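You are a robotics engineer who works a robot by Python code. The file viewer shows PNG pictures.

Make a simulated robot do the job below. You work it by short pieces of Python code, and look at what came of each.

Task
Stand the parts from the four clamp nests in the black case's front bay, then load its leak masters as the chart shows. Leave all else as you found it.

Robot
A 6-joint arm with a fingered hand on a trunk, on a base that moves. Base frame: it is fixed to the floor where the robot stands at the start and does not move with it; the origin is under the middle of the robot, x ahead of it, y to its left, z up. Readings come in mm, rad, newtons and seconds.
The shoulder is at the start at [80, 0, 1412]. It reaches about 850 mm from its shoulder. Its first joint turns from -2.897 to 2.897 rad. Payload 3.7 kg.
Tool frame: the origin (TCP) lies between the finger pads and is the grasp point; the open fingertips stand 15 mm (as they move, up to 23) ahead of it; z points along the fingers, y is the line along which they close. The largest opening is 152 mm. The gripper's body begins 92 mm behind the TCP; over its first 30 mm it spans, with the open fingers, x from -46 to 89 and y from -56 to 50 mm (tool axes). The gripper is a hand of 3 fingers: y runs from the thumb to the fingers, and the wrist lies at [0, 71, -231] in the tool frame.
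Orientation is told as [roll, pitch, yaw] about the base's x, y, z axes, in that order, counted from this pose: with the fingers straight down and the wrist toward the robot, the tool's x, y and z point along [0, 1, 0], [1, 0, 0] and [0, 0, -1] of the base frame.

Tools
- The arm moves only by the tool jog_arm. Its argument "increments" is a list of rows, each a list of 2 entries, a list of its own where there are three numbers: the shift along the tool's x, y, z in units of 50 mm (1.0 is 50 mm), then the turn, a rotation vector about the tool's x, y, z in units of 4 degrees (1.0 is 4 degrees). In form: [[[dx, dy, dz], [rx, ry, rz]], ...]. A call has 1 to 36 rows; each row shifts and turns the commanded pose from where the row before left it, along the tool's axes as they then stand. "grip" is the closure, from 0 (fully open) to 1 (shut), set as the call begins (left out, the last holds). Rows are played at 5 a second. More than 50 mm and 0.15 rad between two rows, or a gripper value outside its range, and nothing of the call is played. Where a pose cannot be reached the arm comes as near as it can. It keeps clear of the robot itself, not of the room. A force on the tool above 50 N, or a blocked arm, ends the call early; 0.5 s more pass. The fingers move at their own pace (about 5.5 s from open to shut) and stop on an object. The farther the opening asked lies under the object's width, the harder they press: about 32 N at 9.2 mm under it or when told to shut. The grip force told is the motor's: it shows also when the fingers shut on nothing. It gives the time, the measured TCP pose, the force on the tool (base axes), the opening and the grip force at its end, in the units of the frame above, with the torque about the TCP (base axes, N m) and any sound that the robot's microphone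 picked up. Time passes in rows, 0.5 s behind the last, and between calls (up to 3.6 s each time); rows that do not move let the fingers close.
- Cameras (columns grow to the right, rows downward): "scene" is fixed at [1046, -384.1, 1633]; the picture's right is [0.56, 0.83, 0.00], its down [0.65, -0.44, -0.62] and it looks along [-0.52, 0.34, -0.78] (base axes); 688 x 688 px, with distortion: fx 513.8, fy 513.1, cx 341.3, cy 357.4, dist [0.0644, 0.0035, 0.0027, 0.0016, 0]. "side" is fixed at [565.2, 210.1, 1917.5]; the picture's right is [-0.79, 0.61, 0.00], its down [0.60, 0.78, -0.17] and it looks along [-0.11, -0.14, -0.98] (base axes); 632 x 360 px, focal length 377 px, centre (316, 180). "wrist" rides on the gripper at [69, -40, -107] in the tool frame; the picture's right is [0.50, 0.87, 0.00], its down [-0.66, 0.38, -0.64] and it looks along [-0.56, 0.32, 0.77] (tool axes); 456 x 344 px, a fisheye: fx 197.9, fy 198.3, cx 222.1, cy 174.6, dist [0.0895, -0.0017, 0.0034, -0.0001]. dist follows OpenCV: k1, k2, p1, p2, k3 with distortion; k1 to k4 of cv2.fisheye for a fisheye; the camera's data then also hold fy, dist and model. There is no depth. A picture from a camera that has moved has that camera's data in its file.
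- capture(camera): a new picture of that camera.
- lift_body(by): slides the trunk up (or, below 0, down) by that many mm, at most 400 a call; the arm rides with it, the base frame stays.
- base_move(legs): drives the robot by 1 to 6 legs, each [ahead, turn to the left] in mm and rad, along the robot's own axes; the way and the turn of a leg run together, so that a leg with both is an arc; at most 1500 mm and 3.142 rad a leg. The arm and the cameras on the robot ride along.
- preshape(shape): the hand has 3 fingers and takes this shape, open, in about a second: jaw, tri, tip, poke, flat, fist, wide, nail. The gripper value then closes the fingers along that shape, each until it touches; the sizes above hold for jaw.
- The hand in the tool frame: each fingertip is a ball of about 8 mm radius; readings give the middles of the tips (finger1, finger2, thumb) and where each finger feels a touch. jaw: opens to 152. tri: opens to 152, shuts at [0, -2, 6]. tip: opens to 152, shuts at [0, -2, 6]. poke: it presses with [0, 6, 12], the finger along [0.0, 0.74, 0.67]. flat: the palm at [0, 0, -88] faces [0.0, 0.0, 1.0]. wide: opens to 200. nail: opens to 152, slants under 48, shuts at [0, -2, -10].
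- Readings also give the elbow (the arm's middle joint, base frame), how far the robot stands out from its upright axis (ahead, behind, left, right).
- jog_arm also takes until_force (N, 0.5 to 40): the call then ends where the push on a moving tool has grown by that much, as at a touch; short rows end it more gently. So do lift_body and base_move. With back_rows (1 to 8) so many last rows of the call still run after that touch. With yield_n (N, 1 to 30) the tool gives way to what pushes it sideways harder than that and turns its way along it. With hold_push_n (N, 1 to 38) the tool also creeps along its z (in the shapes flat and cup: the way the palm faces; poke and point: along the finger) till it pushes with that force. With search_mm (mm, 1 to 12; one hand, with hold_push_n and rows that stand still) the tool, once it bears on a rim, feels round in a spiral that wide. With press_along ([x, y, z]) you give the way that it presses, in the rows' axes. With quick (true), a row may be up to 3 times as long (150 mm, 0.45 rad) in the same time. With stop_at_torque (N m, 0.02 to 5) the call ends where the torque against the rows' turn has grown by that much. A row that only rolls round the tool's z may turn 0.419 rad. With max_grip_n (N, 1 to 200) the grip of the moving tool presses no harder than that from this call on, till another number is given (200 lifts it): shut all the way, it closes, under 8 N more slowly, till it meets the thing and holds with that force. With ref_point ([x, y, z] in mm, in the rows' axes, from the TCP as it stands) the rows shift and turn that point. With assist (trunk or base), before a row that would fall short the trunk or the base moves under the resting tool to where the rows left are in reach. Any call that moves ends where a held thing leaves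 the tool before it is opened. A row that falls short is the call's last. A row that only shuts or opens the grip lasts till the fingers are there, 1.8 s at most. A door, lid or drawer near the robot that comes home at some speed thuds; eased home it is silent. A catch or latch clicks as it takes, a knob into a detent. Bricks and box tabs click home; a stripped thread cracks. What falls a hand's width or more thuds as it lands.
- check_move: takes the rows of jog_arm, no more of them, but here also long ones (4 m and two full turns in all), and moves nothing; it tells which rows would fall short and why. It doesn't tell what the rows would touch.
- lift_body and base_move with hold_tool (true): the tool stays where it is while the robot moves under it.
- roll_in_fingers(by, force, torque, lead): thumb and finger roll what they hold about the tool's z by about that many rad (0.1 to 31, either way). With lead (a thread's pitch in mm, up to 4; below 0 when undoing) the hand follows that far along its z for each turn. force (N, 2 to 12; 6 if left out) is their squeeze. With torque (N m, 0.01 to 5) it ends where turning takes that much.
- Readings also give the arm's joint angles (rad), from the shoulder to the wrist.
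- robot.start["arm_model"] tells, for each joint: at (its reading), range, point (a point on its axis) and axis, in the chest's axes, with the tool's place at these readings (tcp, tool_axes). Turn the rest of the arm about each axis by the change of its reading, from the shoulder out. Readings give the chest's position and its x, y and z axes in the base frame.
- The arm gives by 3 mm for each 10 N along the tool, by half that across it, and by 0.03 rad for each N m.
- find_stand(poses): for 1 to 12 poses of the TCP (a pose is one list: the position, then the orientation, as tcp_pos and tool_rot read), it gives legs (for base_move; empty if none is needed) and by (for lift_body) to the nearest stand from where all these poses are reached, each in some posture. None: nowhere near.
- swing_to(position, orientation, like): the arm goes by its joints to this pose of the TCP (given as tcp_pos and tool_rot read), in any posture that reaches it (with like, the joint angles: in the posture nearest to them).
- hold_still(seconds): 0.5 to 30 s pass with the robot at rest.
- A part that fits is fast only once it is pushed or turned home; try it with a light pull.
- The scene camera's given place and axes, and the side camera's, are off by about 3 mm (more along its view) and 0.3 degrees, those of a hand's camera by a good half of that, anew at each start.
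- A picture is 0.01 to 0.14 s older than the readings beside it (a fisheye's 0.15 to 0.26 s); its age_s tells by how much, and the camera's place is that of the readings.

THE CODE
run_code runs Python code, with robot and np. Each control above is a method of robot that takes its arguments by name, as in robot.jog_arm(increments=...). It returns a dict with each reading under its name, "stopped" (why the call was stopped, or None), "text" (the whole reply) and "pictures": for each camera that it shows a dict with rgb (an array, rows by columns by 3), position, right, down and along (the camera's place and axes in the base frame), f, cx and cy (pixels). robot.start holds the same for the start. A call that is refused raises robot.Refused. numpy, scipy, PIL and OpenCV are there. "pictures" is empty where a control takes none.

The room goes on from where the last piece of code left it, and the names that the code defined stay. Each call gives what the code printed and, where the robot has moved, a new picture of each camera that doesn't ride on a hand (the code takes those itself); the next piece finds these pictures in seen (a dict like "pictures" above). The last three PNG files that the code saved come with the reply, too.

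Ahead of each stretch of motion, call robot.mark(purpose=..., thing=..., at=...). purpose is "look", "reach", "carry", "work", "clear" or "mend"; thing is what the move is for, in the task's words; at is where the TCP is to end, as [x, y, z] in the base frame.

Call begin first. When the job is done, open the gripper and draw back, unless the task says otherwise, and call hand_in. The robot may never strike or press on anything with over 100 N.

Request:
begin()

```text
The code runs in /workdir/runs/start0.
time: 0.0
tcp_pos: [407.4, -355.0, 923.2]
tool_rot: [0.0, -0.001, 0.0]
force: [0.3, 0.1, -0.1]
wrist_torque: [0.01, 0.01, -0.01]
width: 152.1
finger_force: 0.0
shape: jaw
fingertips: [[73.0, 42.4, 5.7], [-73.2, 42.5, 6.1], [0.5, -84.3, 5.9]]
joint angles: [0.726, 0.827, 0.0, 0.672, -0.49, -2.011, -0.82]
elbow: [288.4, -184.5, 1204.7]
trunk travel left (down, up): [-772.0, 68.0]
robot x, y, heading: [-0.6, -1.1, -0.002]
stands out: [541.0, 268.0, 304.0, 440.0]
chest position: [-0.4, -0.2, 1411.6]
chest axes: [[1.0, 0.0, 0.0], [0.0, 1.0, 0.0001], [0.0, -0.0001, 1.0]]
at 0 s; pictures: scene, side
```

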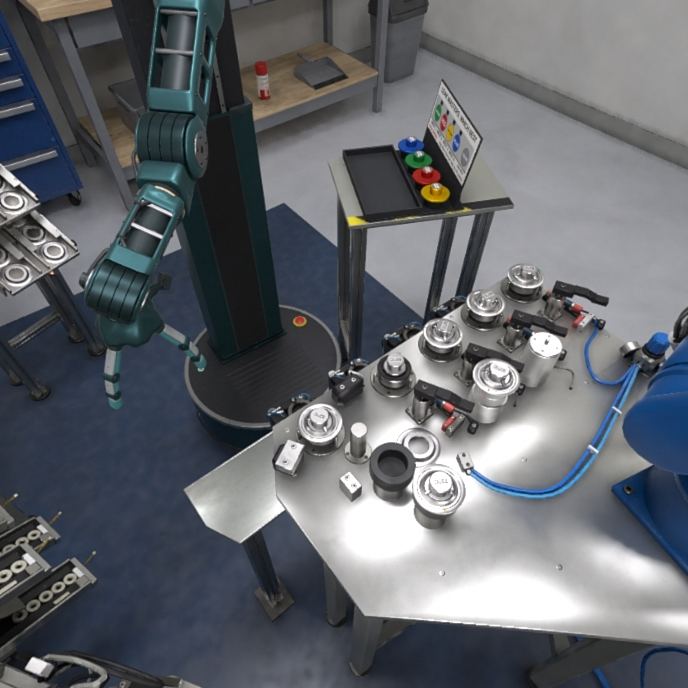

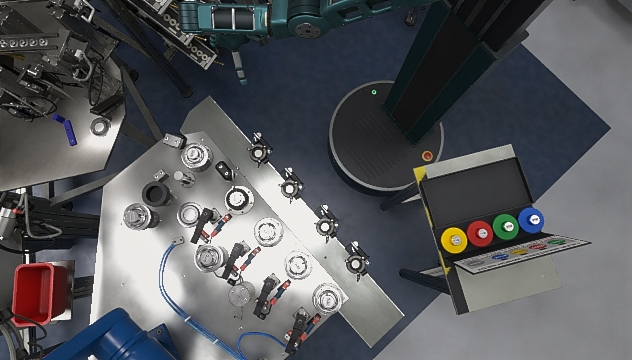

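```python
from PIL import Image
import cv2, json
st=robot.start
print({k:v for k,v in st.items() if k not in('pictures','text')})
for k,p in st['pictures'].items():
    print(k,{a:b for a,b in p.items() if a!='rgb'})
def crop(img,box,s,name):
    im=Image.fromarray(img).crop(box); im=im.resize((int(im.width*s),int(im.height*s)),Image.LANCZOS); im.save(name)
sc=st['pictures']['scene']['rgb']; sd=st['pictures']['side']['rgb']
crop(sc,(320,60,530,240),5,'a.png')
crop(sc,(250,240,630,540),3.2,'b.png')
crop(sd,(110,100,420,360),4,'c.png')
```

```text
{'stopped': None, 'time': 0.0, 'tcp_pos': [407.4, -355.0, 923.2], 'tool_rot': [0.0, -0.001, 0.0], 'force': [0.3, 0.1, -0.1], 'wrist_torque': [0.01, 0.01, -0.01], 'width': 152.1, 'finger_force': 0.0, 'shape': 'jaw', 'fingertips': [[73.0, 42.4, 5.7], [-73.2, 42.5, 6.1], [0.5, -84.3, 5.9]], 'joint angles': [0.726, 0.827, 0.0, 0.672, -0.49, -2.011, -0.82], 'elbow': [288.4, -184.5, 1204.7], 'trunk travel left (down, up)': [-772.0, 68.0], 'robot x, y, heading': [-0.6, -1.1, -0.002], 'stands out': [541.0, 268.0, 304.0, 440.0], 'chest position': [-0.4, -0.2, 1411.6], 'chest axes': [[1.0, 0.0, 0.0], [0.0, 1.0, 0.0001], [0.0, -0.0001, 1.0]], 'arm_model': {'at': [0.72623, 0.82798, 0.0, 0.67195, -0.49114, -2.0101, -0.82118], 'range': [[-2.86234, 2.86234], [-1.15192, 2.16421], [0.0, 0.0], [0.03491, 2.56563], [-2.86234, 2.86234], [-2.00713, 0.95993], [-3.00197, 3.00197]], 'point': [[80.0, 0.2, 98.3], [80.0, 0.2, 0.1], [136.4, -49.9, -69.2], [285.7, -182.5, -204.9], [346.3, -236.4, -245.8], [479.0, -354.3, -258.4], [434.0, -354.3, -312.0]], 'axis': [[0.0, -0.0001, -1.0], [-0.6641, -0.7477, 0.0001], [0.0, 0.0, 0.0], [-0.6641, -0.7477, 0.0001], [0.7458, -0.6624, -0.0706], [-0.5607, -0.6814, 0.4705], [-0.6428, 0.0, -0.7661]], 'slides': [False, False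, False, False, False, False, False], 'tcp': [408.3, -354.3, -488.9], 'tool_axes': [[0.0, 1.0, 0.0], [1.0, 0.0, 0.0], [0.0, 0.0, -1.0]]}}
scene {'position': array([1046. , -384.1, 1633. ]), 'right': array([0.5554, 0.8316, 0.    ]), 'down': array([ 0.6527, -0.4359, -0.6196]), 'along': array([-0.5153,  0.3442, -0.7849]), 'f': 513.8, 'cx': 341.3, 'cy': 357.4, 'fy': 513.1, 'dist': array([0.0644, 0.0035, 0.0027, 0.0016, 0.    ]), 'model': 'radial', 'age_s': 0.105}
wrist {'position': array([ 368.8, -286.5, 1029.3]), 'right': array([ 0.8662,  0.4996, -0.    ]), 'down': array([ 0.3827, -0.6634,  0.643 ]), 'along': array([ 0.3213, -0.5571, -0.7658]), 'f': 197.9, 'cx': 222.1, 'cy': 174.6, 'fy': 198.3, 'dist': array([ 0.0895, -0.0017,  0.0034, -0.0001]), 'model': 'fisheye', 'age_s': 0.18}
side {'position': array([ 565.2,  210.1, 1917.5]), 'right': array([-0.7947,  0.607 ,  0.    ]), 'down': array([ 0.5979,  0.7827, -0.1731]), 'along': array([-0.1051, -0.1376, -0.9849]), 'f': 377.0, 'cx': 316.0, 'cy': 180.0, 'age_s': 0.122}
at 0 s; pictures: a.png, b.png, c.png
```

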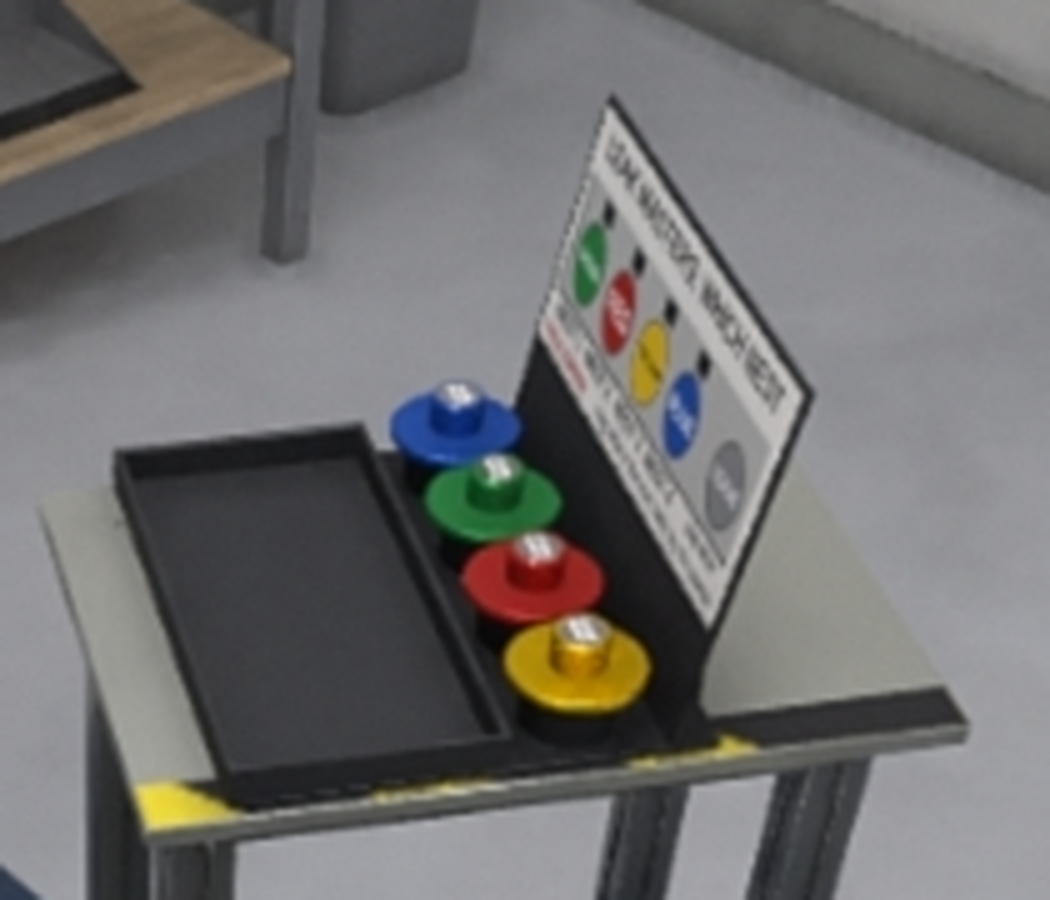

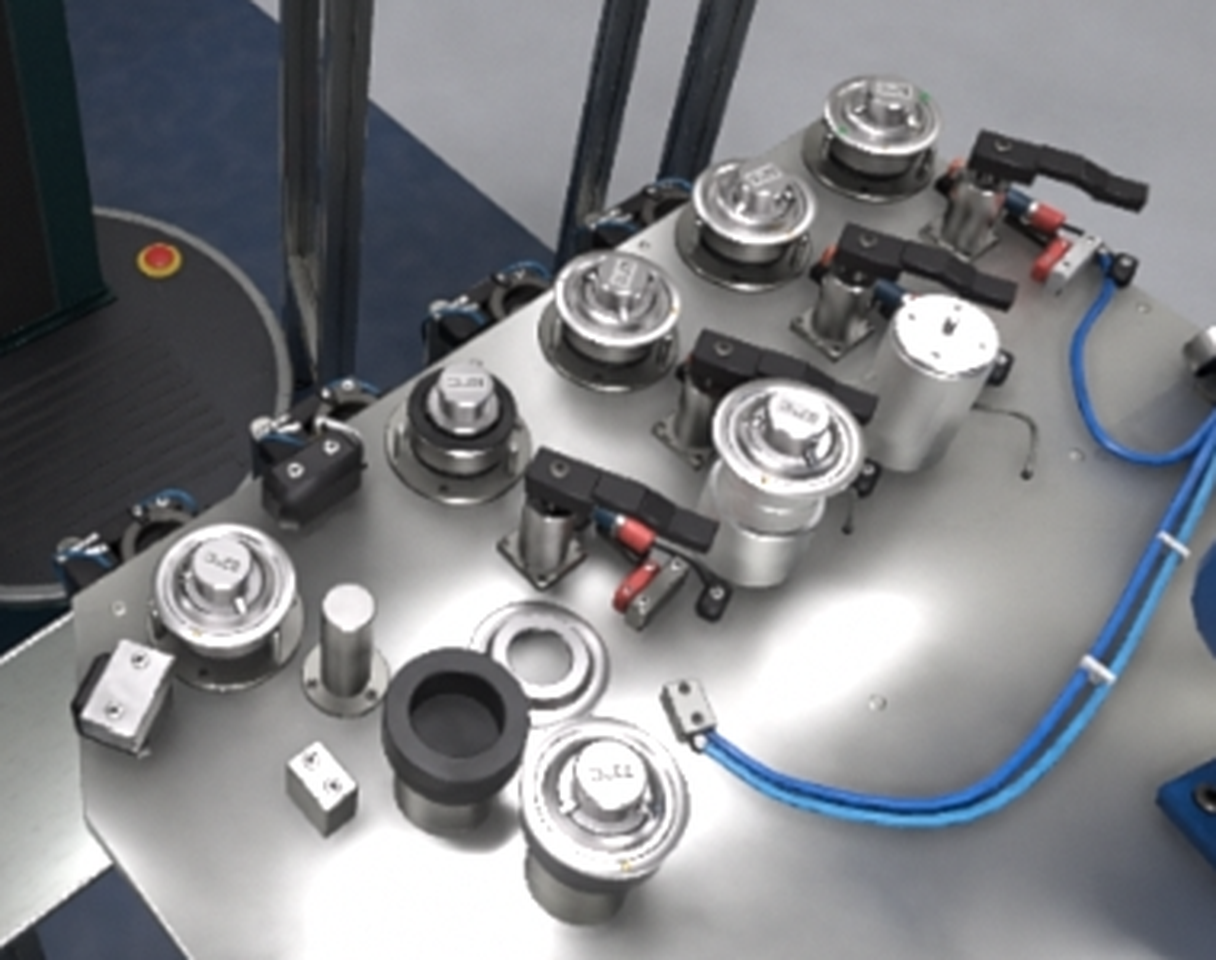

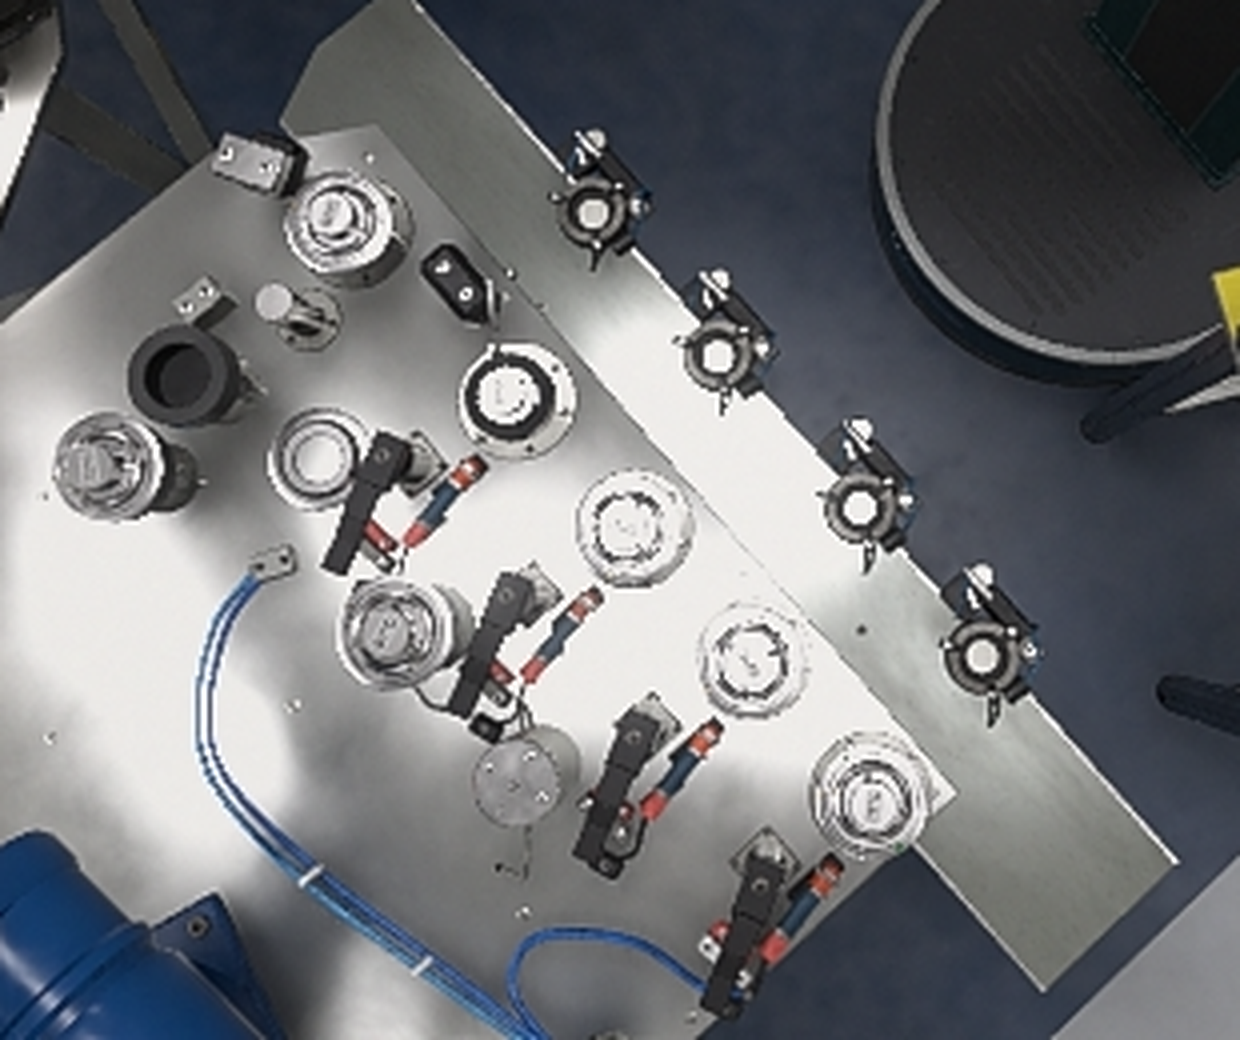

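```python
def avg(cam,n=8):
    ims=[];p=None
    for i in range(n):
        r=robot.capture(camera=cam); p=r['pictures'][cam]; ims.append(p['rgb'].astype(np.float32))
    p=dict(p); p['rgb']=np.clip(np.mean(ims,0)+0.5,0,255).astype(np.uint8); return p
SC=avg('scene'); SD=avg('side'); W0=avg('wrist',2)
print(robot.capture(camera='side')['text'])
src=np.float32([[320+611/5,60+105/5],[320+806/5,60+393/5],[320+708/5,60+622/5],[320+540/5,60+333/5]])-0.5
dst=np.float32([[0,0],[1200,0],[1200,600],[0,600]])
H=cv2.getPerspectiveTransform(src,dst)
Image.fromarray(cv2.warpPerspective(SC['rgb'],H,(1200,600),flags=cv2.INTER_LANCZOS4)).save('a.png')
crop(SD['rgb'],(400,130,610,330),5,'b.png')
crop(W0['rgb'],(0,0,456,344),2.5,'c.png')
```

```text
taken
at 0 s; pictures: a.png, b.png, c.png
```

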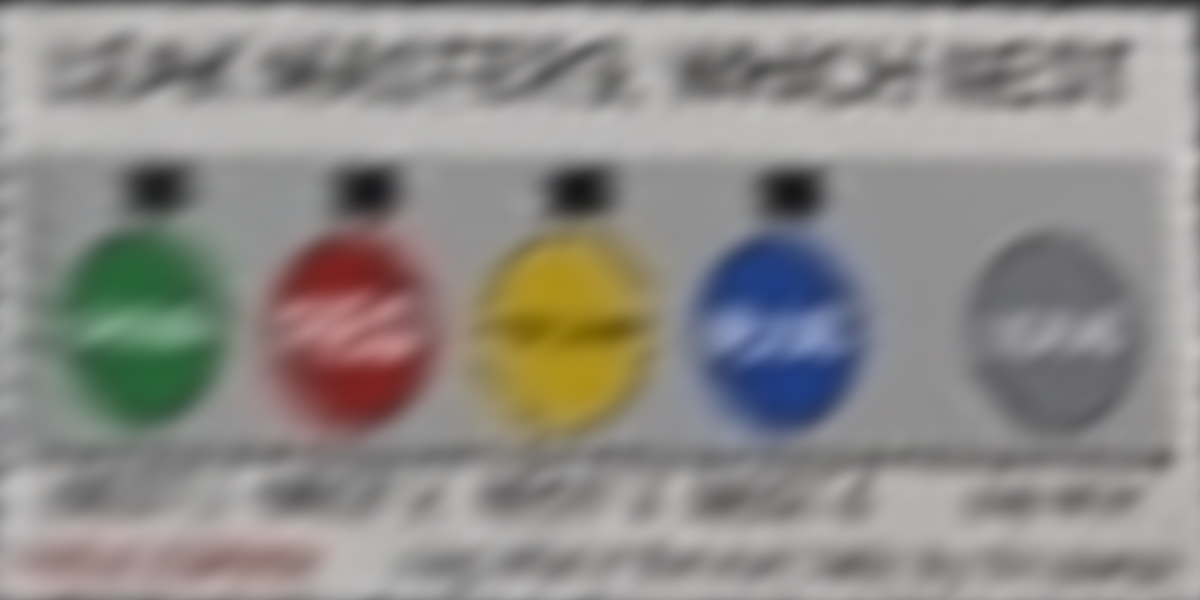

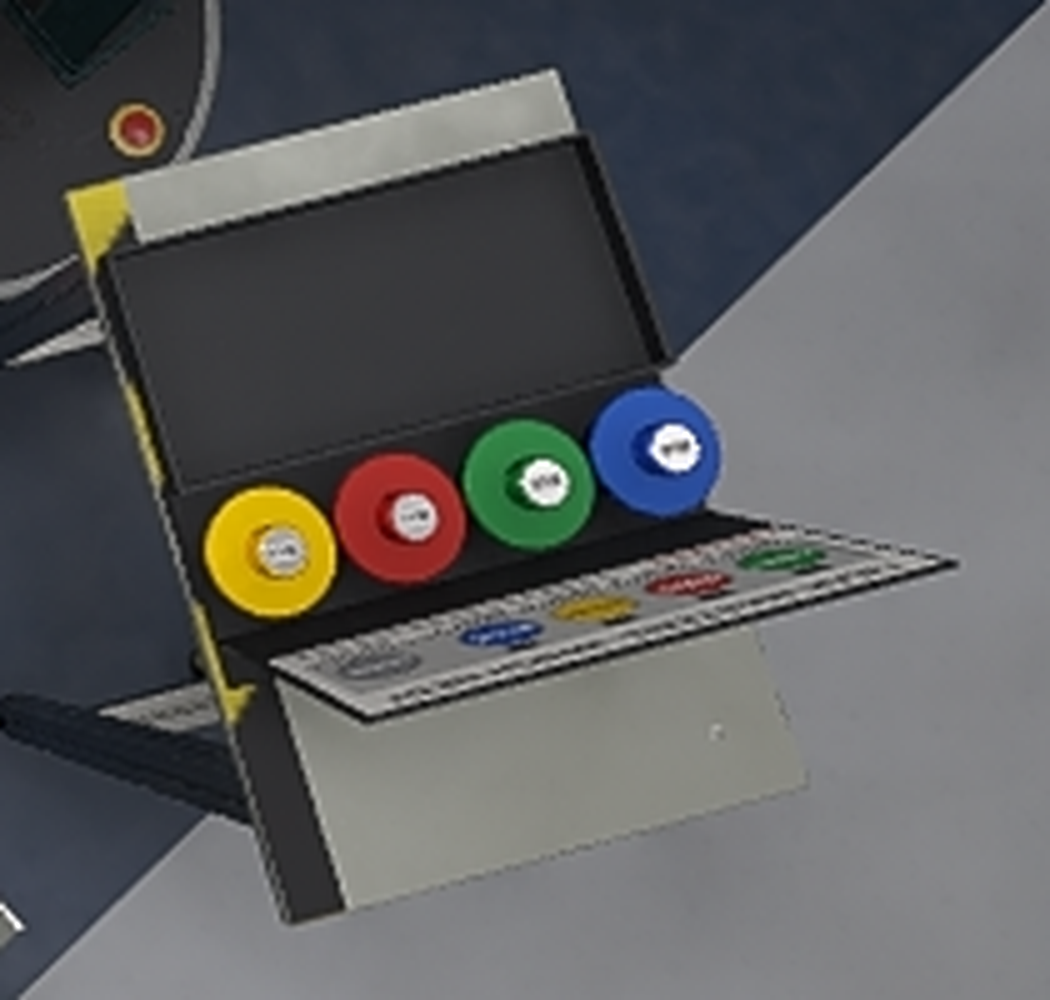

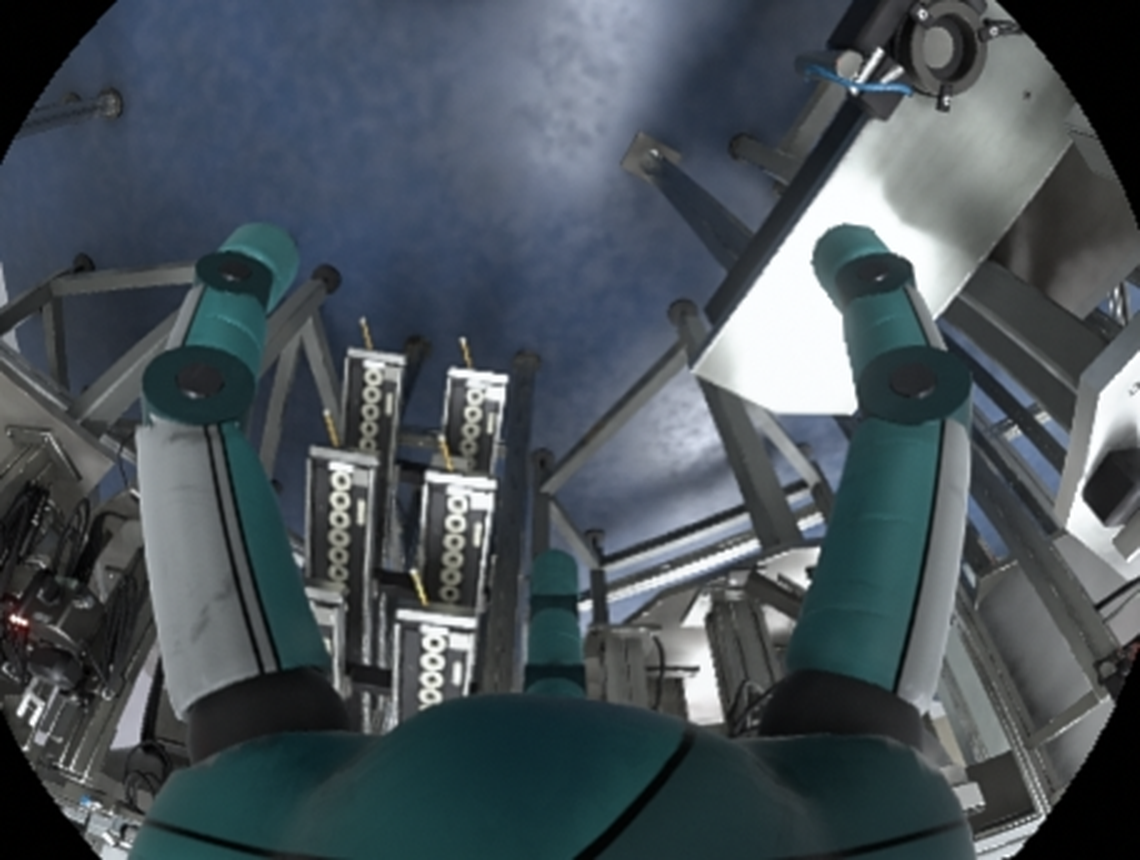

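```python
def cropg(img,box,s,name=None,step=10,pts=None):
    im=Image.fromarray(img).crop(box); im=im.resize((int(im.width*s),int(im.height*s)),Image.BICUBIC)
    a=np.array(im)
    for x in range((box[0]//step+1)*step,box[2],step):
        X=int((x+0.5-box[0])*s); cv2.line(a,(X,0),(X,8),(255,255,0),1); cv2.putText(a,str(x),(X-12,20),0,0.4,(255,255,0),1)
    for y in range((box[1]//step+1)*step,box[3],step):
        Y=int((y+0.5-box[1])*s); cv2.line(a,(0,Y),(8,Y),(255,255,0),1); cv2.putText(a,str(y),(10,Y+4),0,0.4,(255,255,0),1)
    if pts is not None:
        for P,col in pts:
            for u in np.atleast_2d(P):
                cv2.circle(a,(int(round((u[0]+0.5-box[0])*s)),int(round((u[1]+0.5-box[1])*s))),1,col,-1)
    if name: Image.fromarray(a).save(name)
    return a
def Kof(c): return np.array([[c['f'],0,c['cx']],[0,c.get('fy',c['f']),c['cy']],[0,0,1.]])
def Rof(c): return np.array([c['right'],c['down'],c['along']],float)
def ray(c,uv):
    uv=np.array(uv,float).reshape(-1,1,2); m=c.get('model')
    if m=='fisheye': n=cv2.fisheye.undistortPoints(uv,Kof(c),np.array(c['dist'],float))
    elif m=='radial': n=cv2.undistortPoints(uv,Kof(c),np.array(c['dist'],float))
    else: n=cv2.undistortPoints(uv,Kof(c),None)
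    n=n.reshape(-1,2); d=np.c_[n,np.ones(len(n))]@Rof(c); d/=np.linalg.norm(d,axis=1)[:,None]
    return d
def proj(c,P):
    P=np.atleast_2d(np.array(P,float)); q=(P-c['position'])@Rof(c).T; m=c.get('model'); K=Kof(c)
    if m=='fisheye':
        r=np.hypot(q[:,0],q[:,1]); th=np.arctan2(r,q[:,2]); k=c['dist']
        td=th*(1+k[0]*th**2+k[1]*th**4+k[2]*th**6+k[3]*th**8); s=td/np.maximum(r,1e-9)
        return np.c_[K[0,0]*q[:,0]*s+K[0,2],K[1,1]*q[:,1]*s+K[1,2]]
    d=np.array(c['dist'],float) if m=='radial' else None
    return cv2.projectPoints(q,np.zeros(3),np.zeros(3),K,d)[0].reshape(-1,2)
def tri(obs):
    A=np.zeros((3,3));b=np.zeros(3)
    for c,uv in obs:
        d=ray(c,uv)[0];M=np.eye(3)-np.outer(d,d);A+=M;b+=M@c['position']
    P=np.linalg.solve(A,b)
    return P,[np.round(proj(c,P)[0]-uv,1) for c,uv in obs]
def onz(c,uv,z):
    d=ray(c,uv); t=(z-c['position'][2])/d[:,2]; return (c['position']+d*t[:,None]).squeeze()
np.set_printoptions(precision=2,suppress=True,linewidth=160)
cropg(SC['rgb'],(360,300,480,410),10,'a.png')
cropg(SC['rgb'],(450,250,570,350),10,'b.png')
cropg(SD['rgb'],(210,175,360,325),8,'c.png')
```

```text
at 0 s; pictures: a.png, b.png, c.png
```

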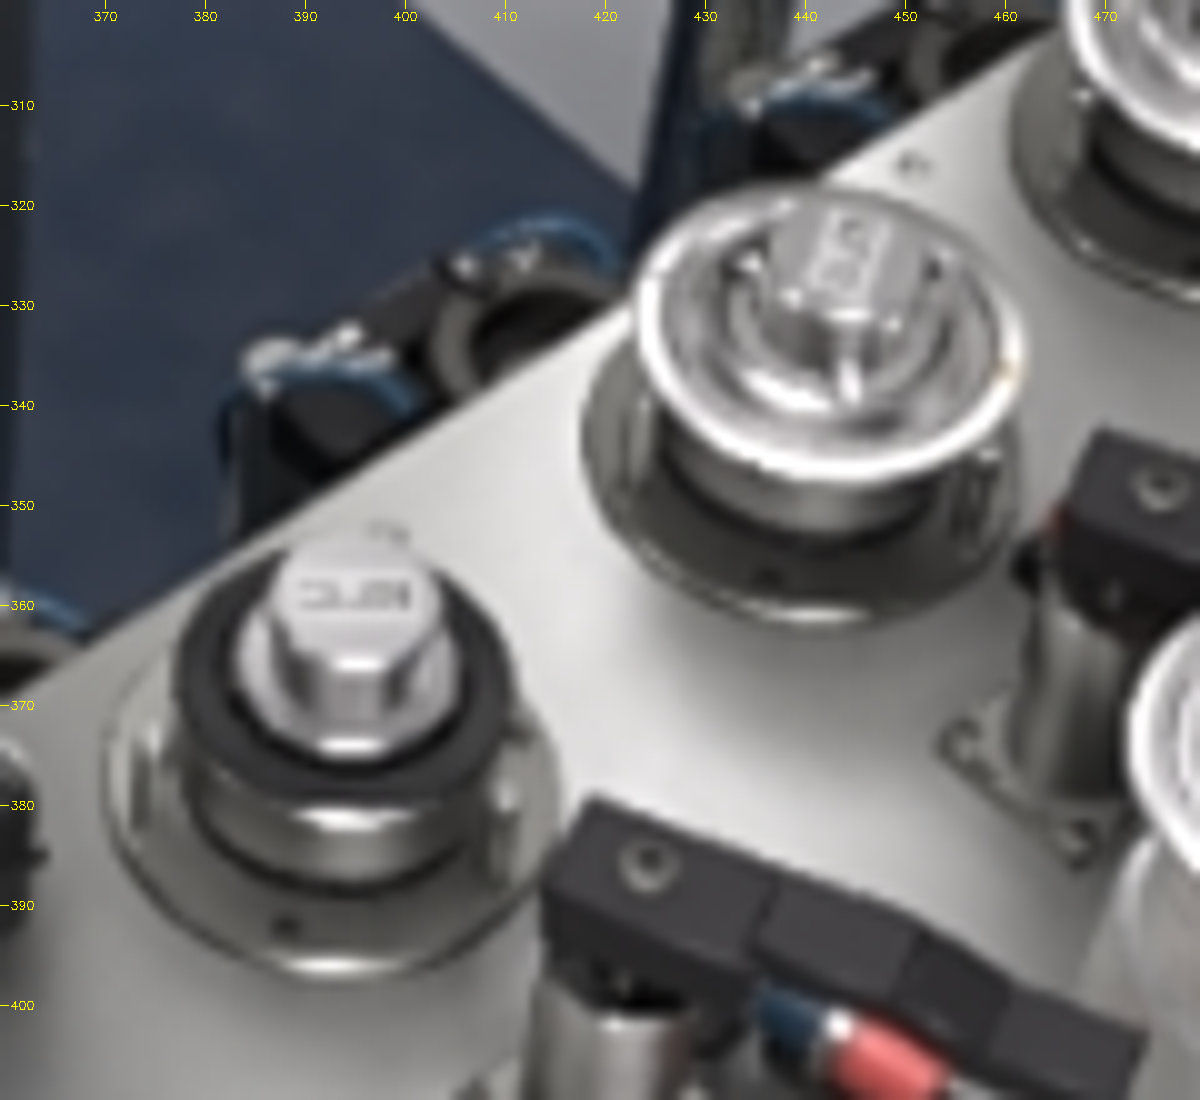

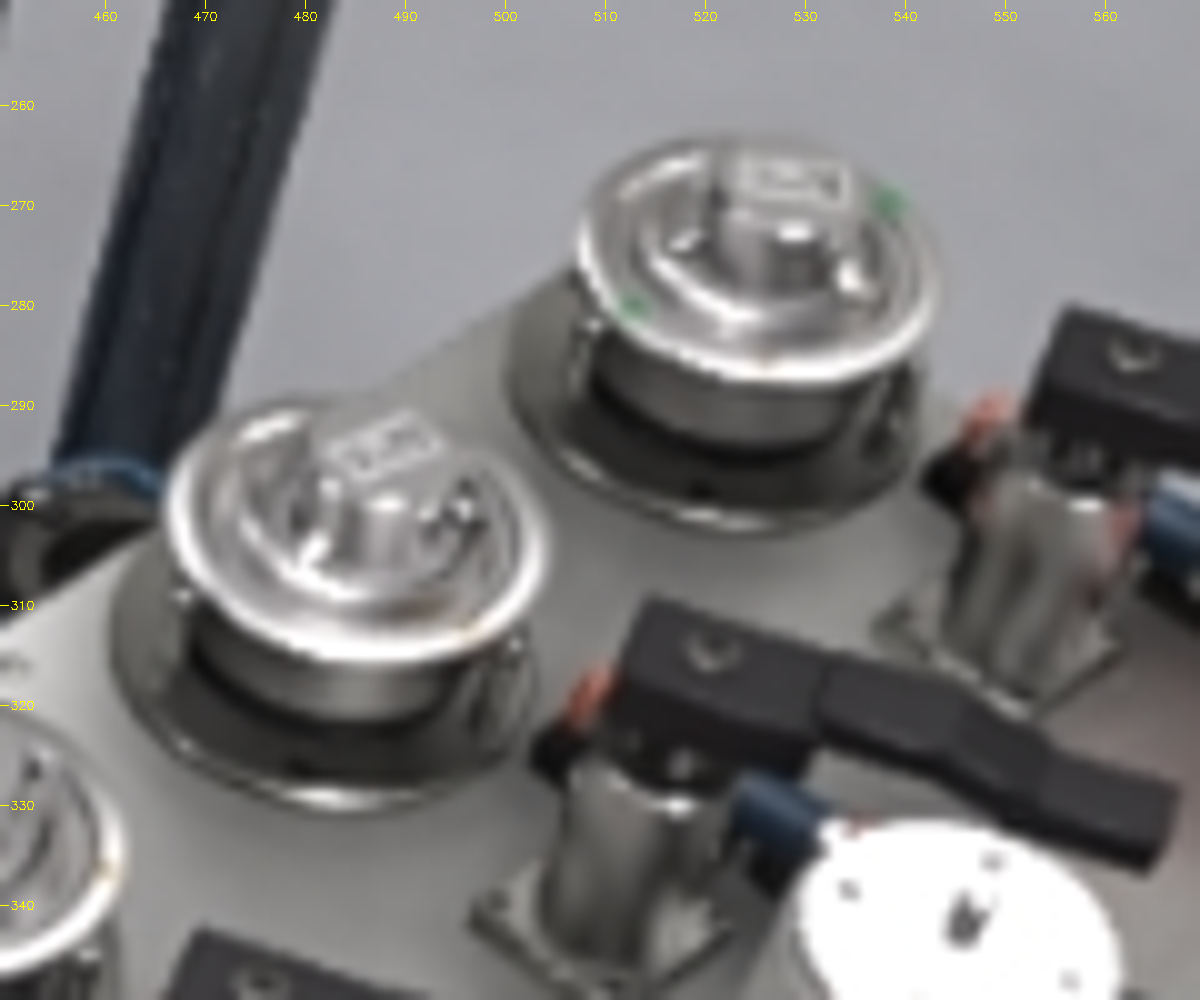

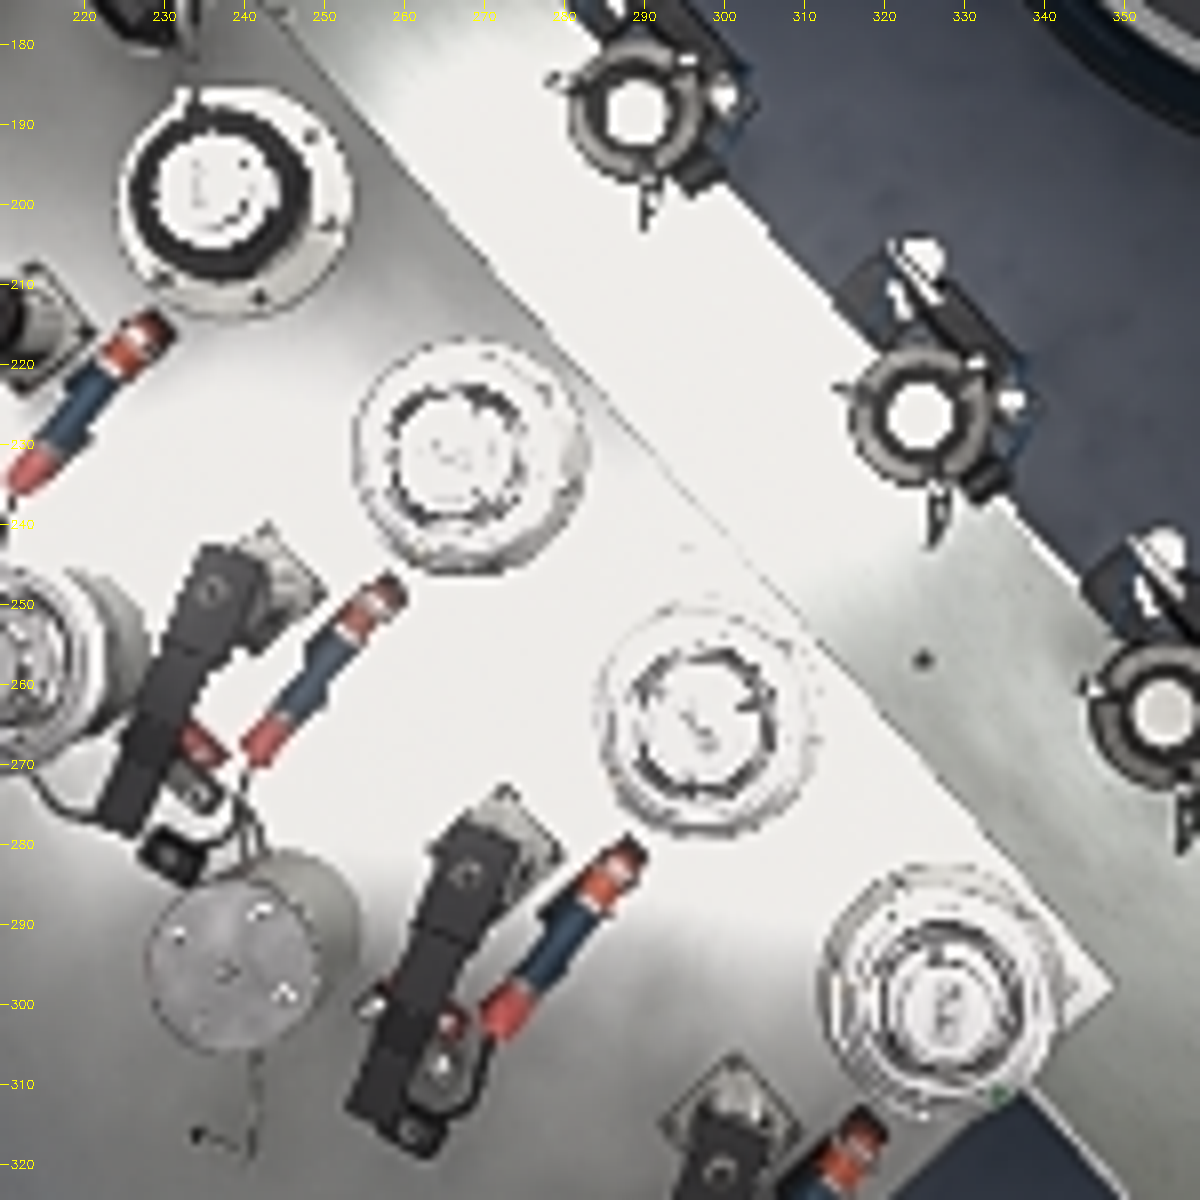

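```python
cropg(SC['rgb'],(325,120,485,235),8,'a.png')
cropg(SD['rgb'],(410,140,570,285),8,'b.png')
cropg(SC['rgb'],(280,390,480,540),6,'c.png')
for n,a,b in [('n4top',(395,359),(234.8,198.7)),('n3top',(444.3,325.3),(265.5,231.7)),('n2top',(488,294.3),(297,266)),('n1top',(528.5,267.5),(327.8,301)),
 ('n4ring',(394,367),(237,198.4)),('n3fl',(442.3,333),(266.5,231.3)),('n2fl',(485.3,302.3),(297.3,265)),('n1fl',(525.3,275.3),(328.2,299.6)),
 ('cl3',(475.6,348.3),(235.8,248.3)),('cl2',(520.8,314.5),(267.7,283.6)),('cl1',(562.7,285),(299.6,321)),('cyl',(546,342),(238,296))]:
    print(n,*tri([(SC,a),(SD,b)]))
```

```text
n4top [656.21 -13.35 956.46] [array([1.3, 0.3]), array([ 0.2, -0.8])]
n3top [643.76 103.26 957.39] [array([0.6, 0.1]), array([ 0.1, -0.4])]
n2top [630.87 218.95 958.94] [array([0.8, 0.1]), array([ 0.1, -0.6])]
n1top [621.19 331.35 960.47] [array([0.7, 0.1]), array([ 0.1, -0.5])]
n4ring [654.7  -14.36 934.23] [array([0.2, 0. ]), array([ 0. , -0.1])]
n3fl [643.31 102.21 937.25] [array([0.2, 0. ]), array([ 0. , -0.1])]
n2fl [630.61 217.95 938.5 ] [array([0.5, 0.1]), array([ 0.1, -0.3])]
n1fl [619.89 332.23 939.09] [array([0.5, 0.1]), array([ 0.1, -0.4])]
cl3 [723.79  94.82 980.88] [array([0.2, 0. ]), array([ 0. , -0.1])]
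cl2 [710.95 209.7  981.59] [array([0.2, 0. ]), array([ 0. , -0.1])]
cl1 [700.91 324.32 981.38] [array([0.6, 0. ]), array([ 0.1, -0.4])]
cyl [781.67 189.78 991.37] [array([0.5, 0. ]), array([ 0.1, -0.3])]
at 0 s; pictures: a.png, b.png, c.png
```

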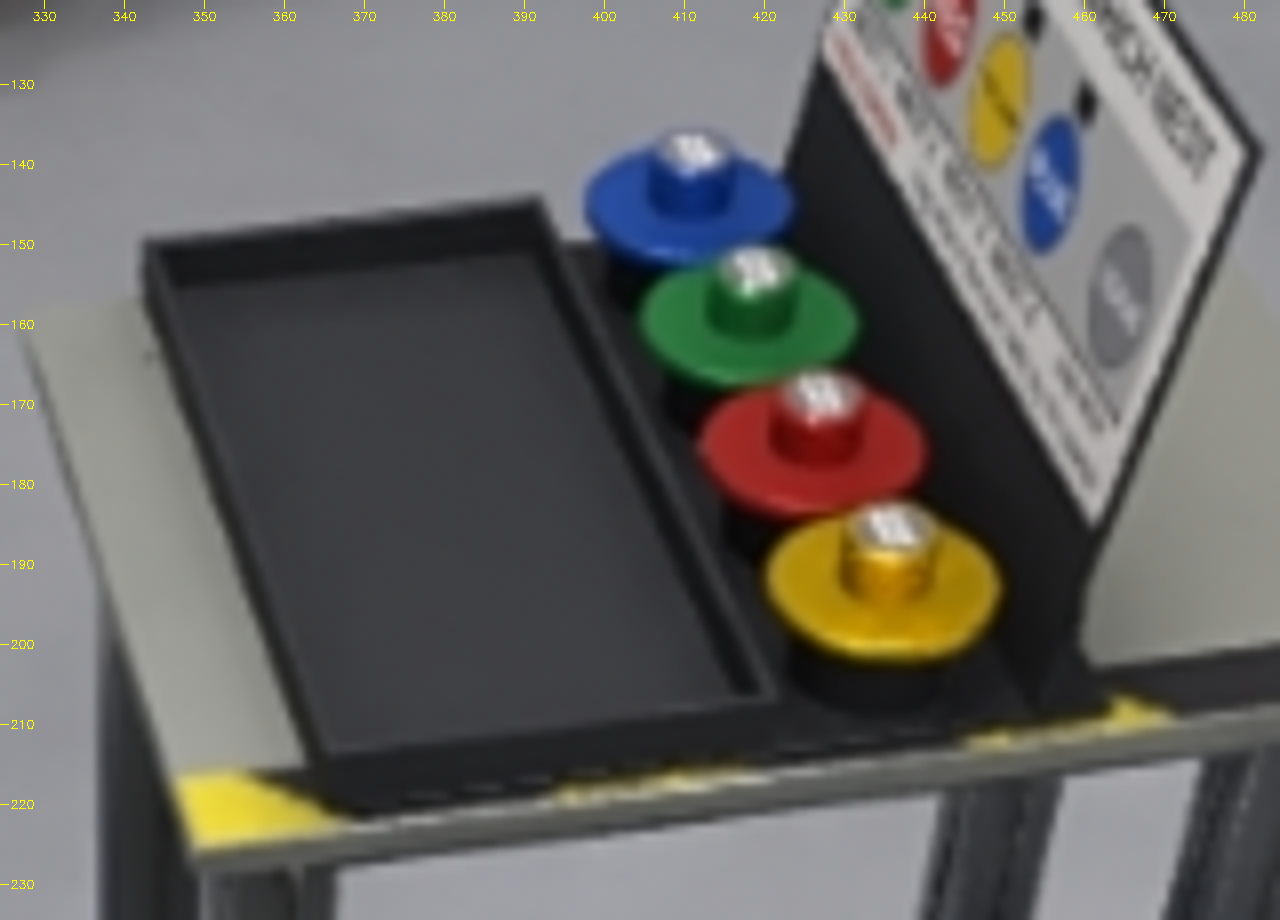

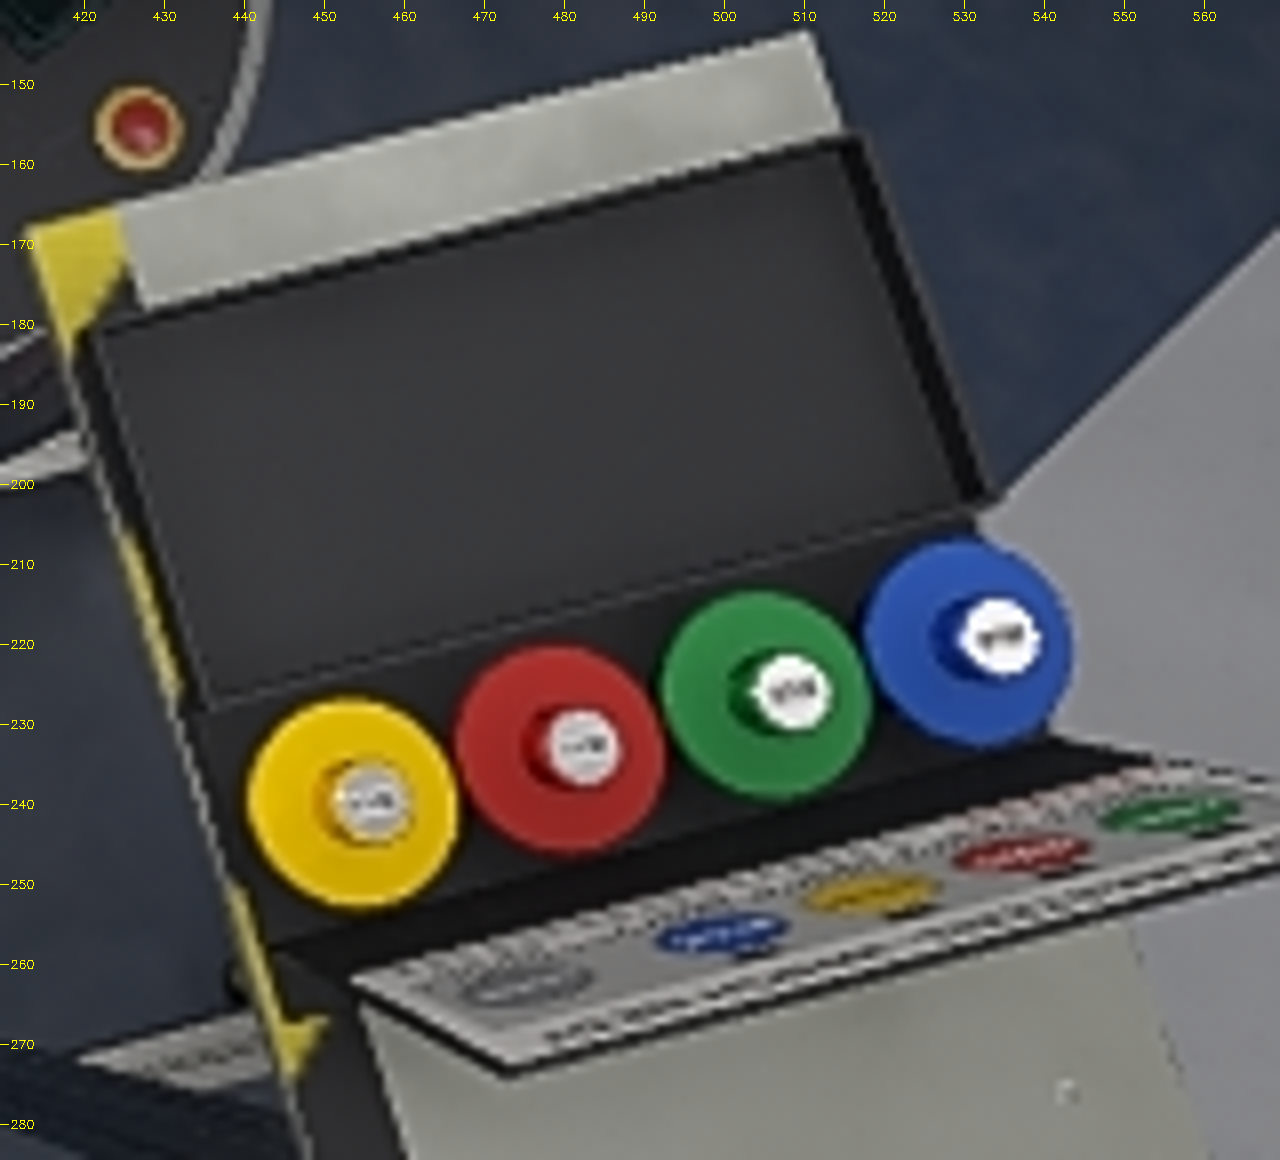

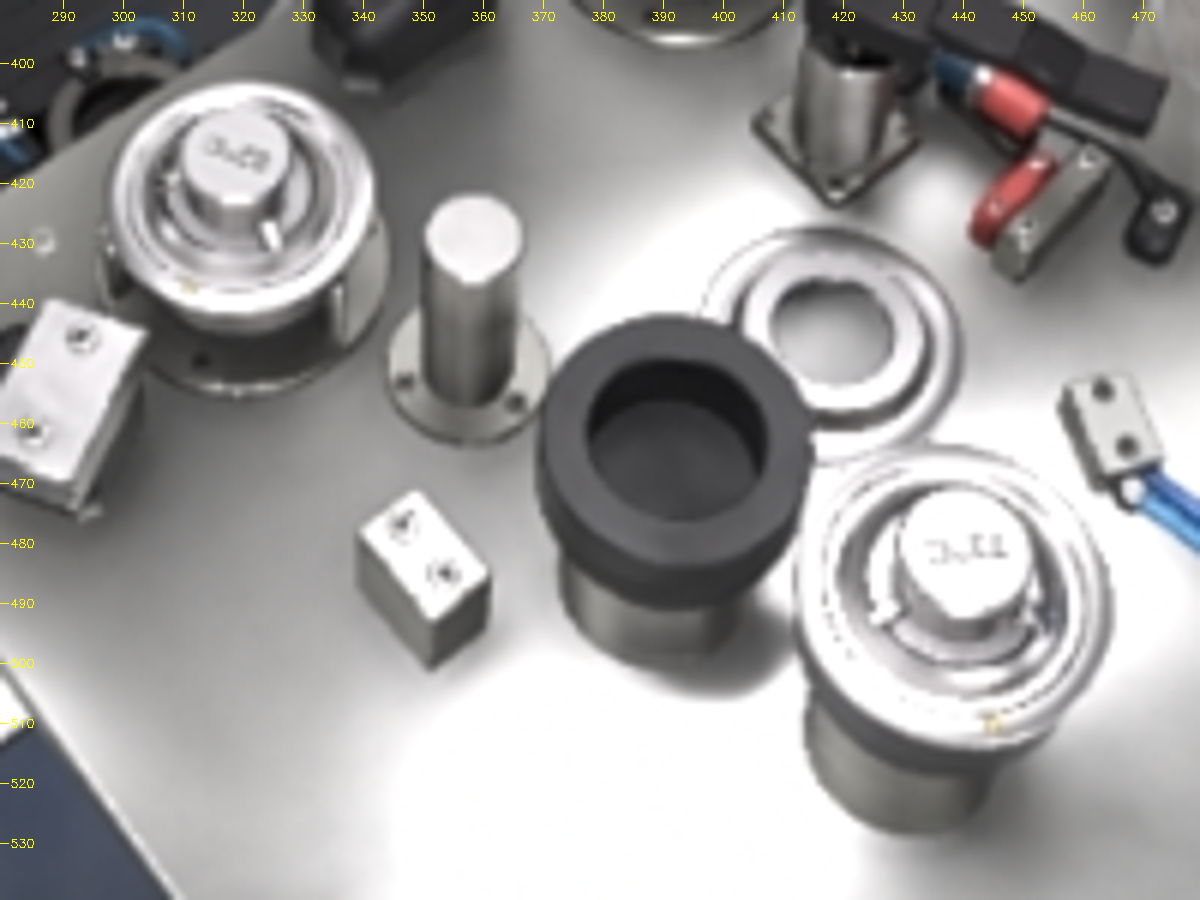

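```python
PT={}
for n,a,b in [('Ytop',(436,185.4),(455.8,239.7)),('Rtop',(427.1,169),(482.1,232.8)),('Gtop',(419,153.4),(508.4,225.9)),('Btop',(411.2,138.4),(534.4,219)),
 ('Yfl',(434.9,192.4),(453.6,239.8)),('Rfl',(426.1,175.4),(479.5,233.1)),('Gfl',(418.1,159.6),(505.3,226.4)),('Bfl',(410.6,144.6),(530.6,219.6)),
 ('bayFR',(364,214.3),(421,181)),('bayFL',(342.3,149.6),(517,156)),('bayBL',(392,144),(534.3,201.7)),('bayBR',(421,206.6),(435.3,228)),
 ('floorBL',(390,150.5),(529.3,202.5)),('tabFR',(348.7,225.5),(412.6,168)),('tabFL',(326.5,159),(510.5,143.3)),
 ('lidTR',(482,138),(473,274)),('lidTL',(442.2,78.6),(591.5,242.3)),('chartBR',(461,185.5),(453,262)),('chartBL',(427.5,126),(553,235)),
 ('n5top',(319,415.3),(193,153.3)),('n4base',(393,378),(238.7,199.7)),('bolt',(398,352.7),(237.2,167.7)),('n4hole',(388,392),(242,211.7))]:
    PT[n]=tri([(SC,a),(SD,b)])[0]
    print(n,*tri([(SC,a),(SD,b)]))
print('master flange dia', np.linalg.norm(onz(SD,(440.4,239.8),PT['Yfl'][2])-onz(SD,(466.8,239.8),PT['Yfl'][2])))
print('master knob dia', np.linalg.norm(onz(SC,(429.6,188),PT['Ytop'][2]-5)-onz(SC,(441.8,188.5),PT['Ytop'][2]-5)))
print('part knob dia', np.linalg.norm(onz(SC,(386.5,359),957)-onz(SC,(403.7,359),957)))
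print('part4 fl dia', np.linalg.norm(onz(SC,(383,365),940)-onz(SC,(405.3,365),940)))
print('ring dia', np.linalg.norm(onz(SC,(376.7,367),934)-onz(SC,(411.3,368),934)))
print('part fl dia', np.linalg.norm(onz(SC,(423,331),937)-onz(SC,(462,335),937)))
```

```text
Ytop [259.35 418.85 909.71] [array([1.1, 0.3]), array([ 0.2, -1. ])]
Rtop [191.31 447.71 908.16] [array([1.2, 0.3]), array([ 0.2, -1.1])]
Gtop [123.13 476.84 907.27] [array([1.1, 0.3]), array([ 0.2, -1.1])]
Btop [ 55.46 505.05 907.84] [array([1.2, 0.4]), array([ 0.2, -1.3])]
Yfl [258.37 419.8  889.66] [array([1. , 0.2]), array([ 0.1, -0.9])]
Rfl [190.66 448.31 889.95] [array([1.2, 0.3]), array([ 0.2, -1.1])]
Gfl [122.88 477.2  889.78] [array([1.2, 0.3]), array([ 0.2, -1.2])]
Bfl [ 56.26 504.88 890.99] [array([1.2, 0.4]), array([ 0.2, -1.3])]
bayFR [216.38 241.88 872.44] [array([2.2, 0.7]), array([ 0.3, -2. ])]
bayFL [-44.21 352.4  877.45] [array([1.7, 0.7]), array([ 0.3, -1.7])]
bayBL [  8.88 478.57 879.21] [array([1. , 0.3]), array([ 0.2, -1. ])]
bayBR [273.39 367.   878.78] [array([1.3, 0.3]), array([ 0.2, -1.2])]
floorBL [ 10.55 474.83 861.76] [array([1.7, 0.5]), array([ 0.3, -1.8])]
tabFR [206.72 200.76 852.2 ] [array([1. , 0.3]), array([ 0.1, -0.9])]
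tabFL [-71.24 317.11 848.63] [array([1.4, 0.6]), array([ 0.2, -1.4])]
lidTR [ 317.41  474.5  1036.52] [array([1.1, 0.2]), array([ 0.2, -1.1])]
lidTL [  51.99  587.22 1035.45] [array([1.1, 0.3]), array([ 0.2, -1.2])]
chartBR [305.64 454.85 921.02] [array([1.3, 0.3]), array([ 0.2, -1.2])]
chartBL [ 53.26 560.13 923.88] [array([1.3, 0.4]), array([ 0.2, -1.4])]
n5top [ 675.81 -177.87  953.27] [array([0.3, 0. ]), array([ 0. , -0.2])]
n4base [656.1  -15.15 904.68] [array([-0.1, -0.1]), array([-0.,  0.])]
bolt [634.08 -40.76 991.13] [array([-21.7,  -8.1]), array([-4.3, 14.4])]
n4hole [660.99  -4.72 852.31] [array([8.9, 2. ]), array([ 1.1, -5.8])]
master flange dia 71.09708925164882
master knob dia 29.15672534546066
part knob dia 28.672867771414815
part4 fl dia 37.76288300055215
ring dia 58.77151205073627
part fl dia 68.79233277339141
at 0 s; pictures: none, as the robot has not moved
```

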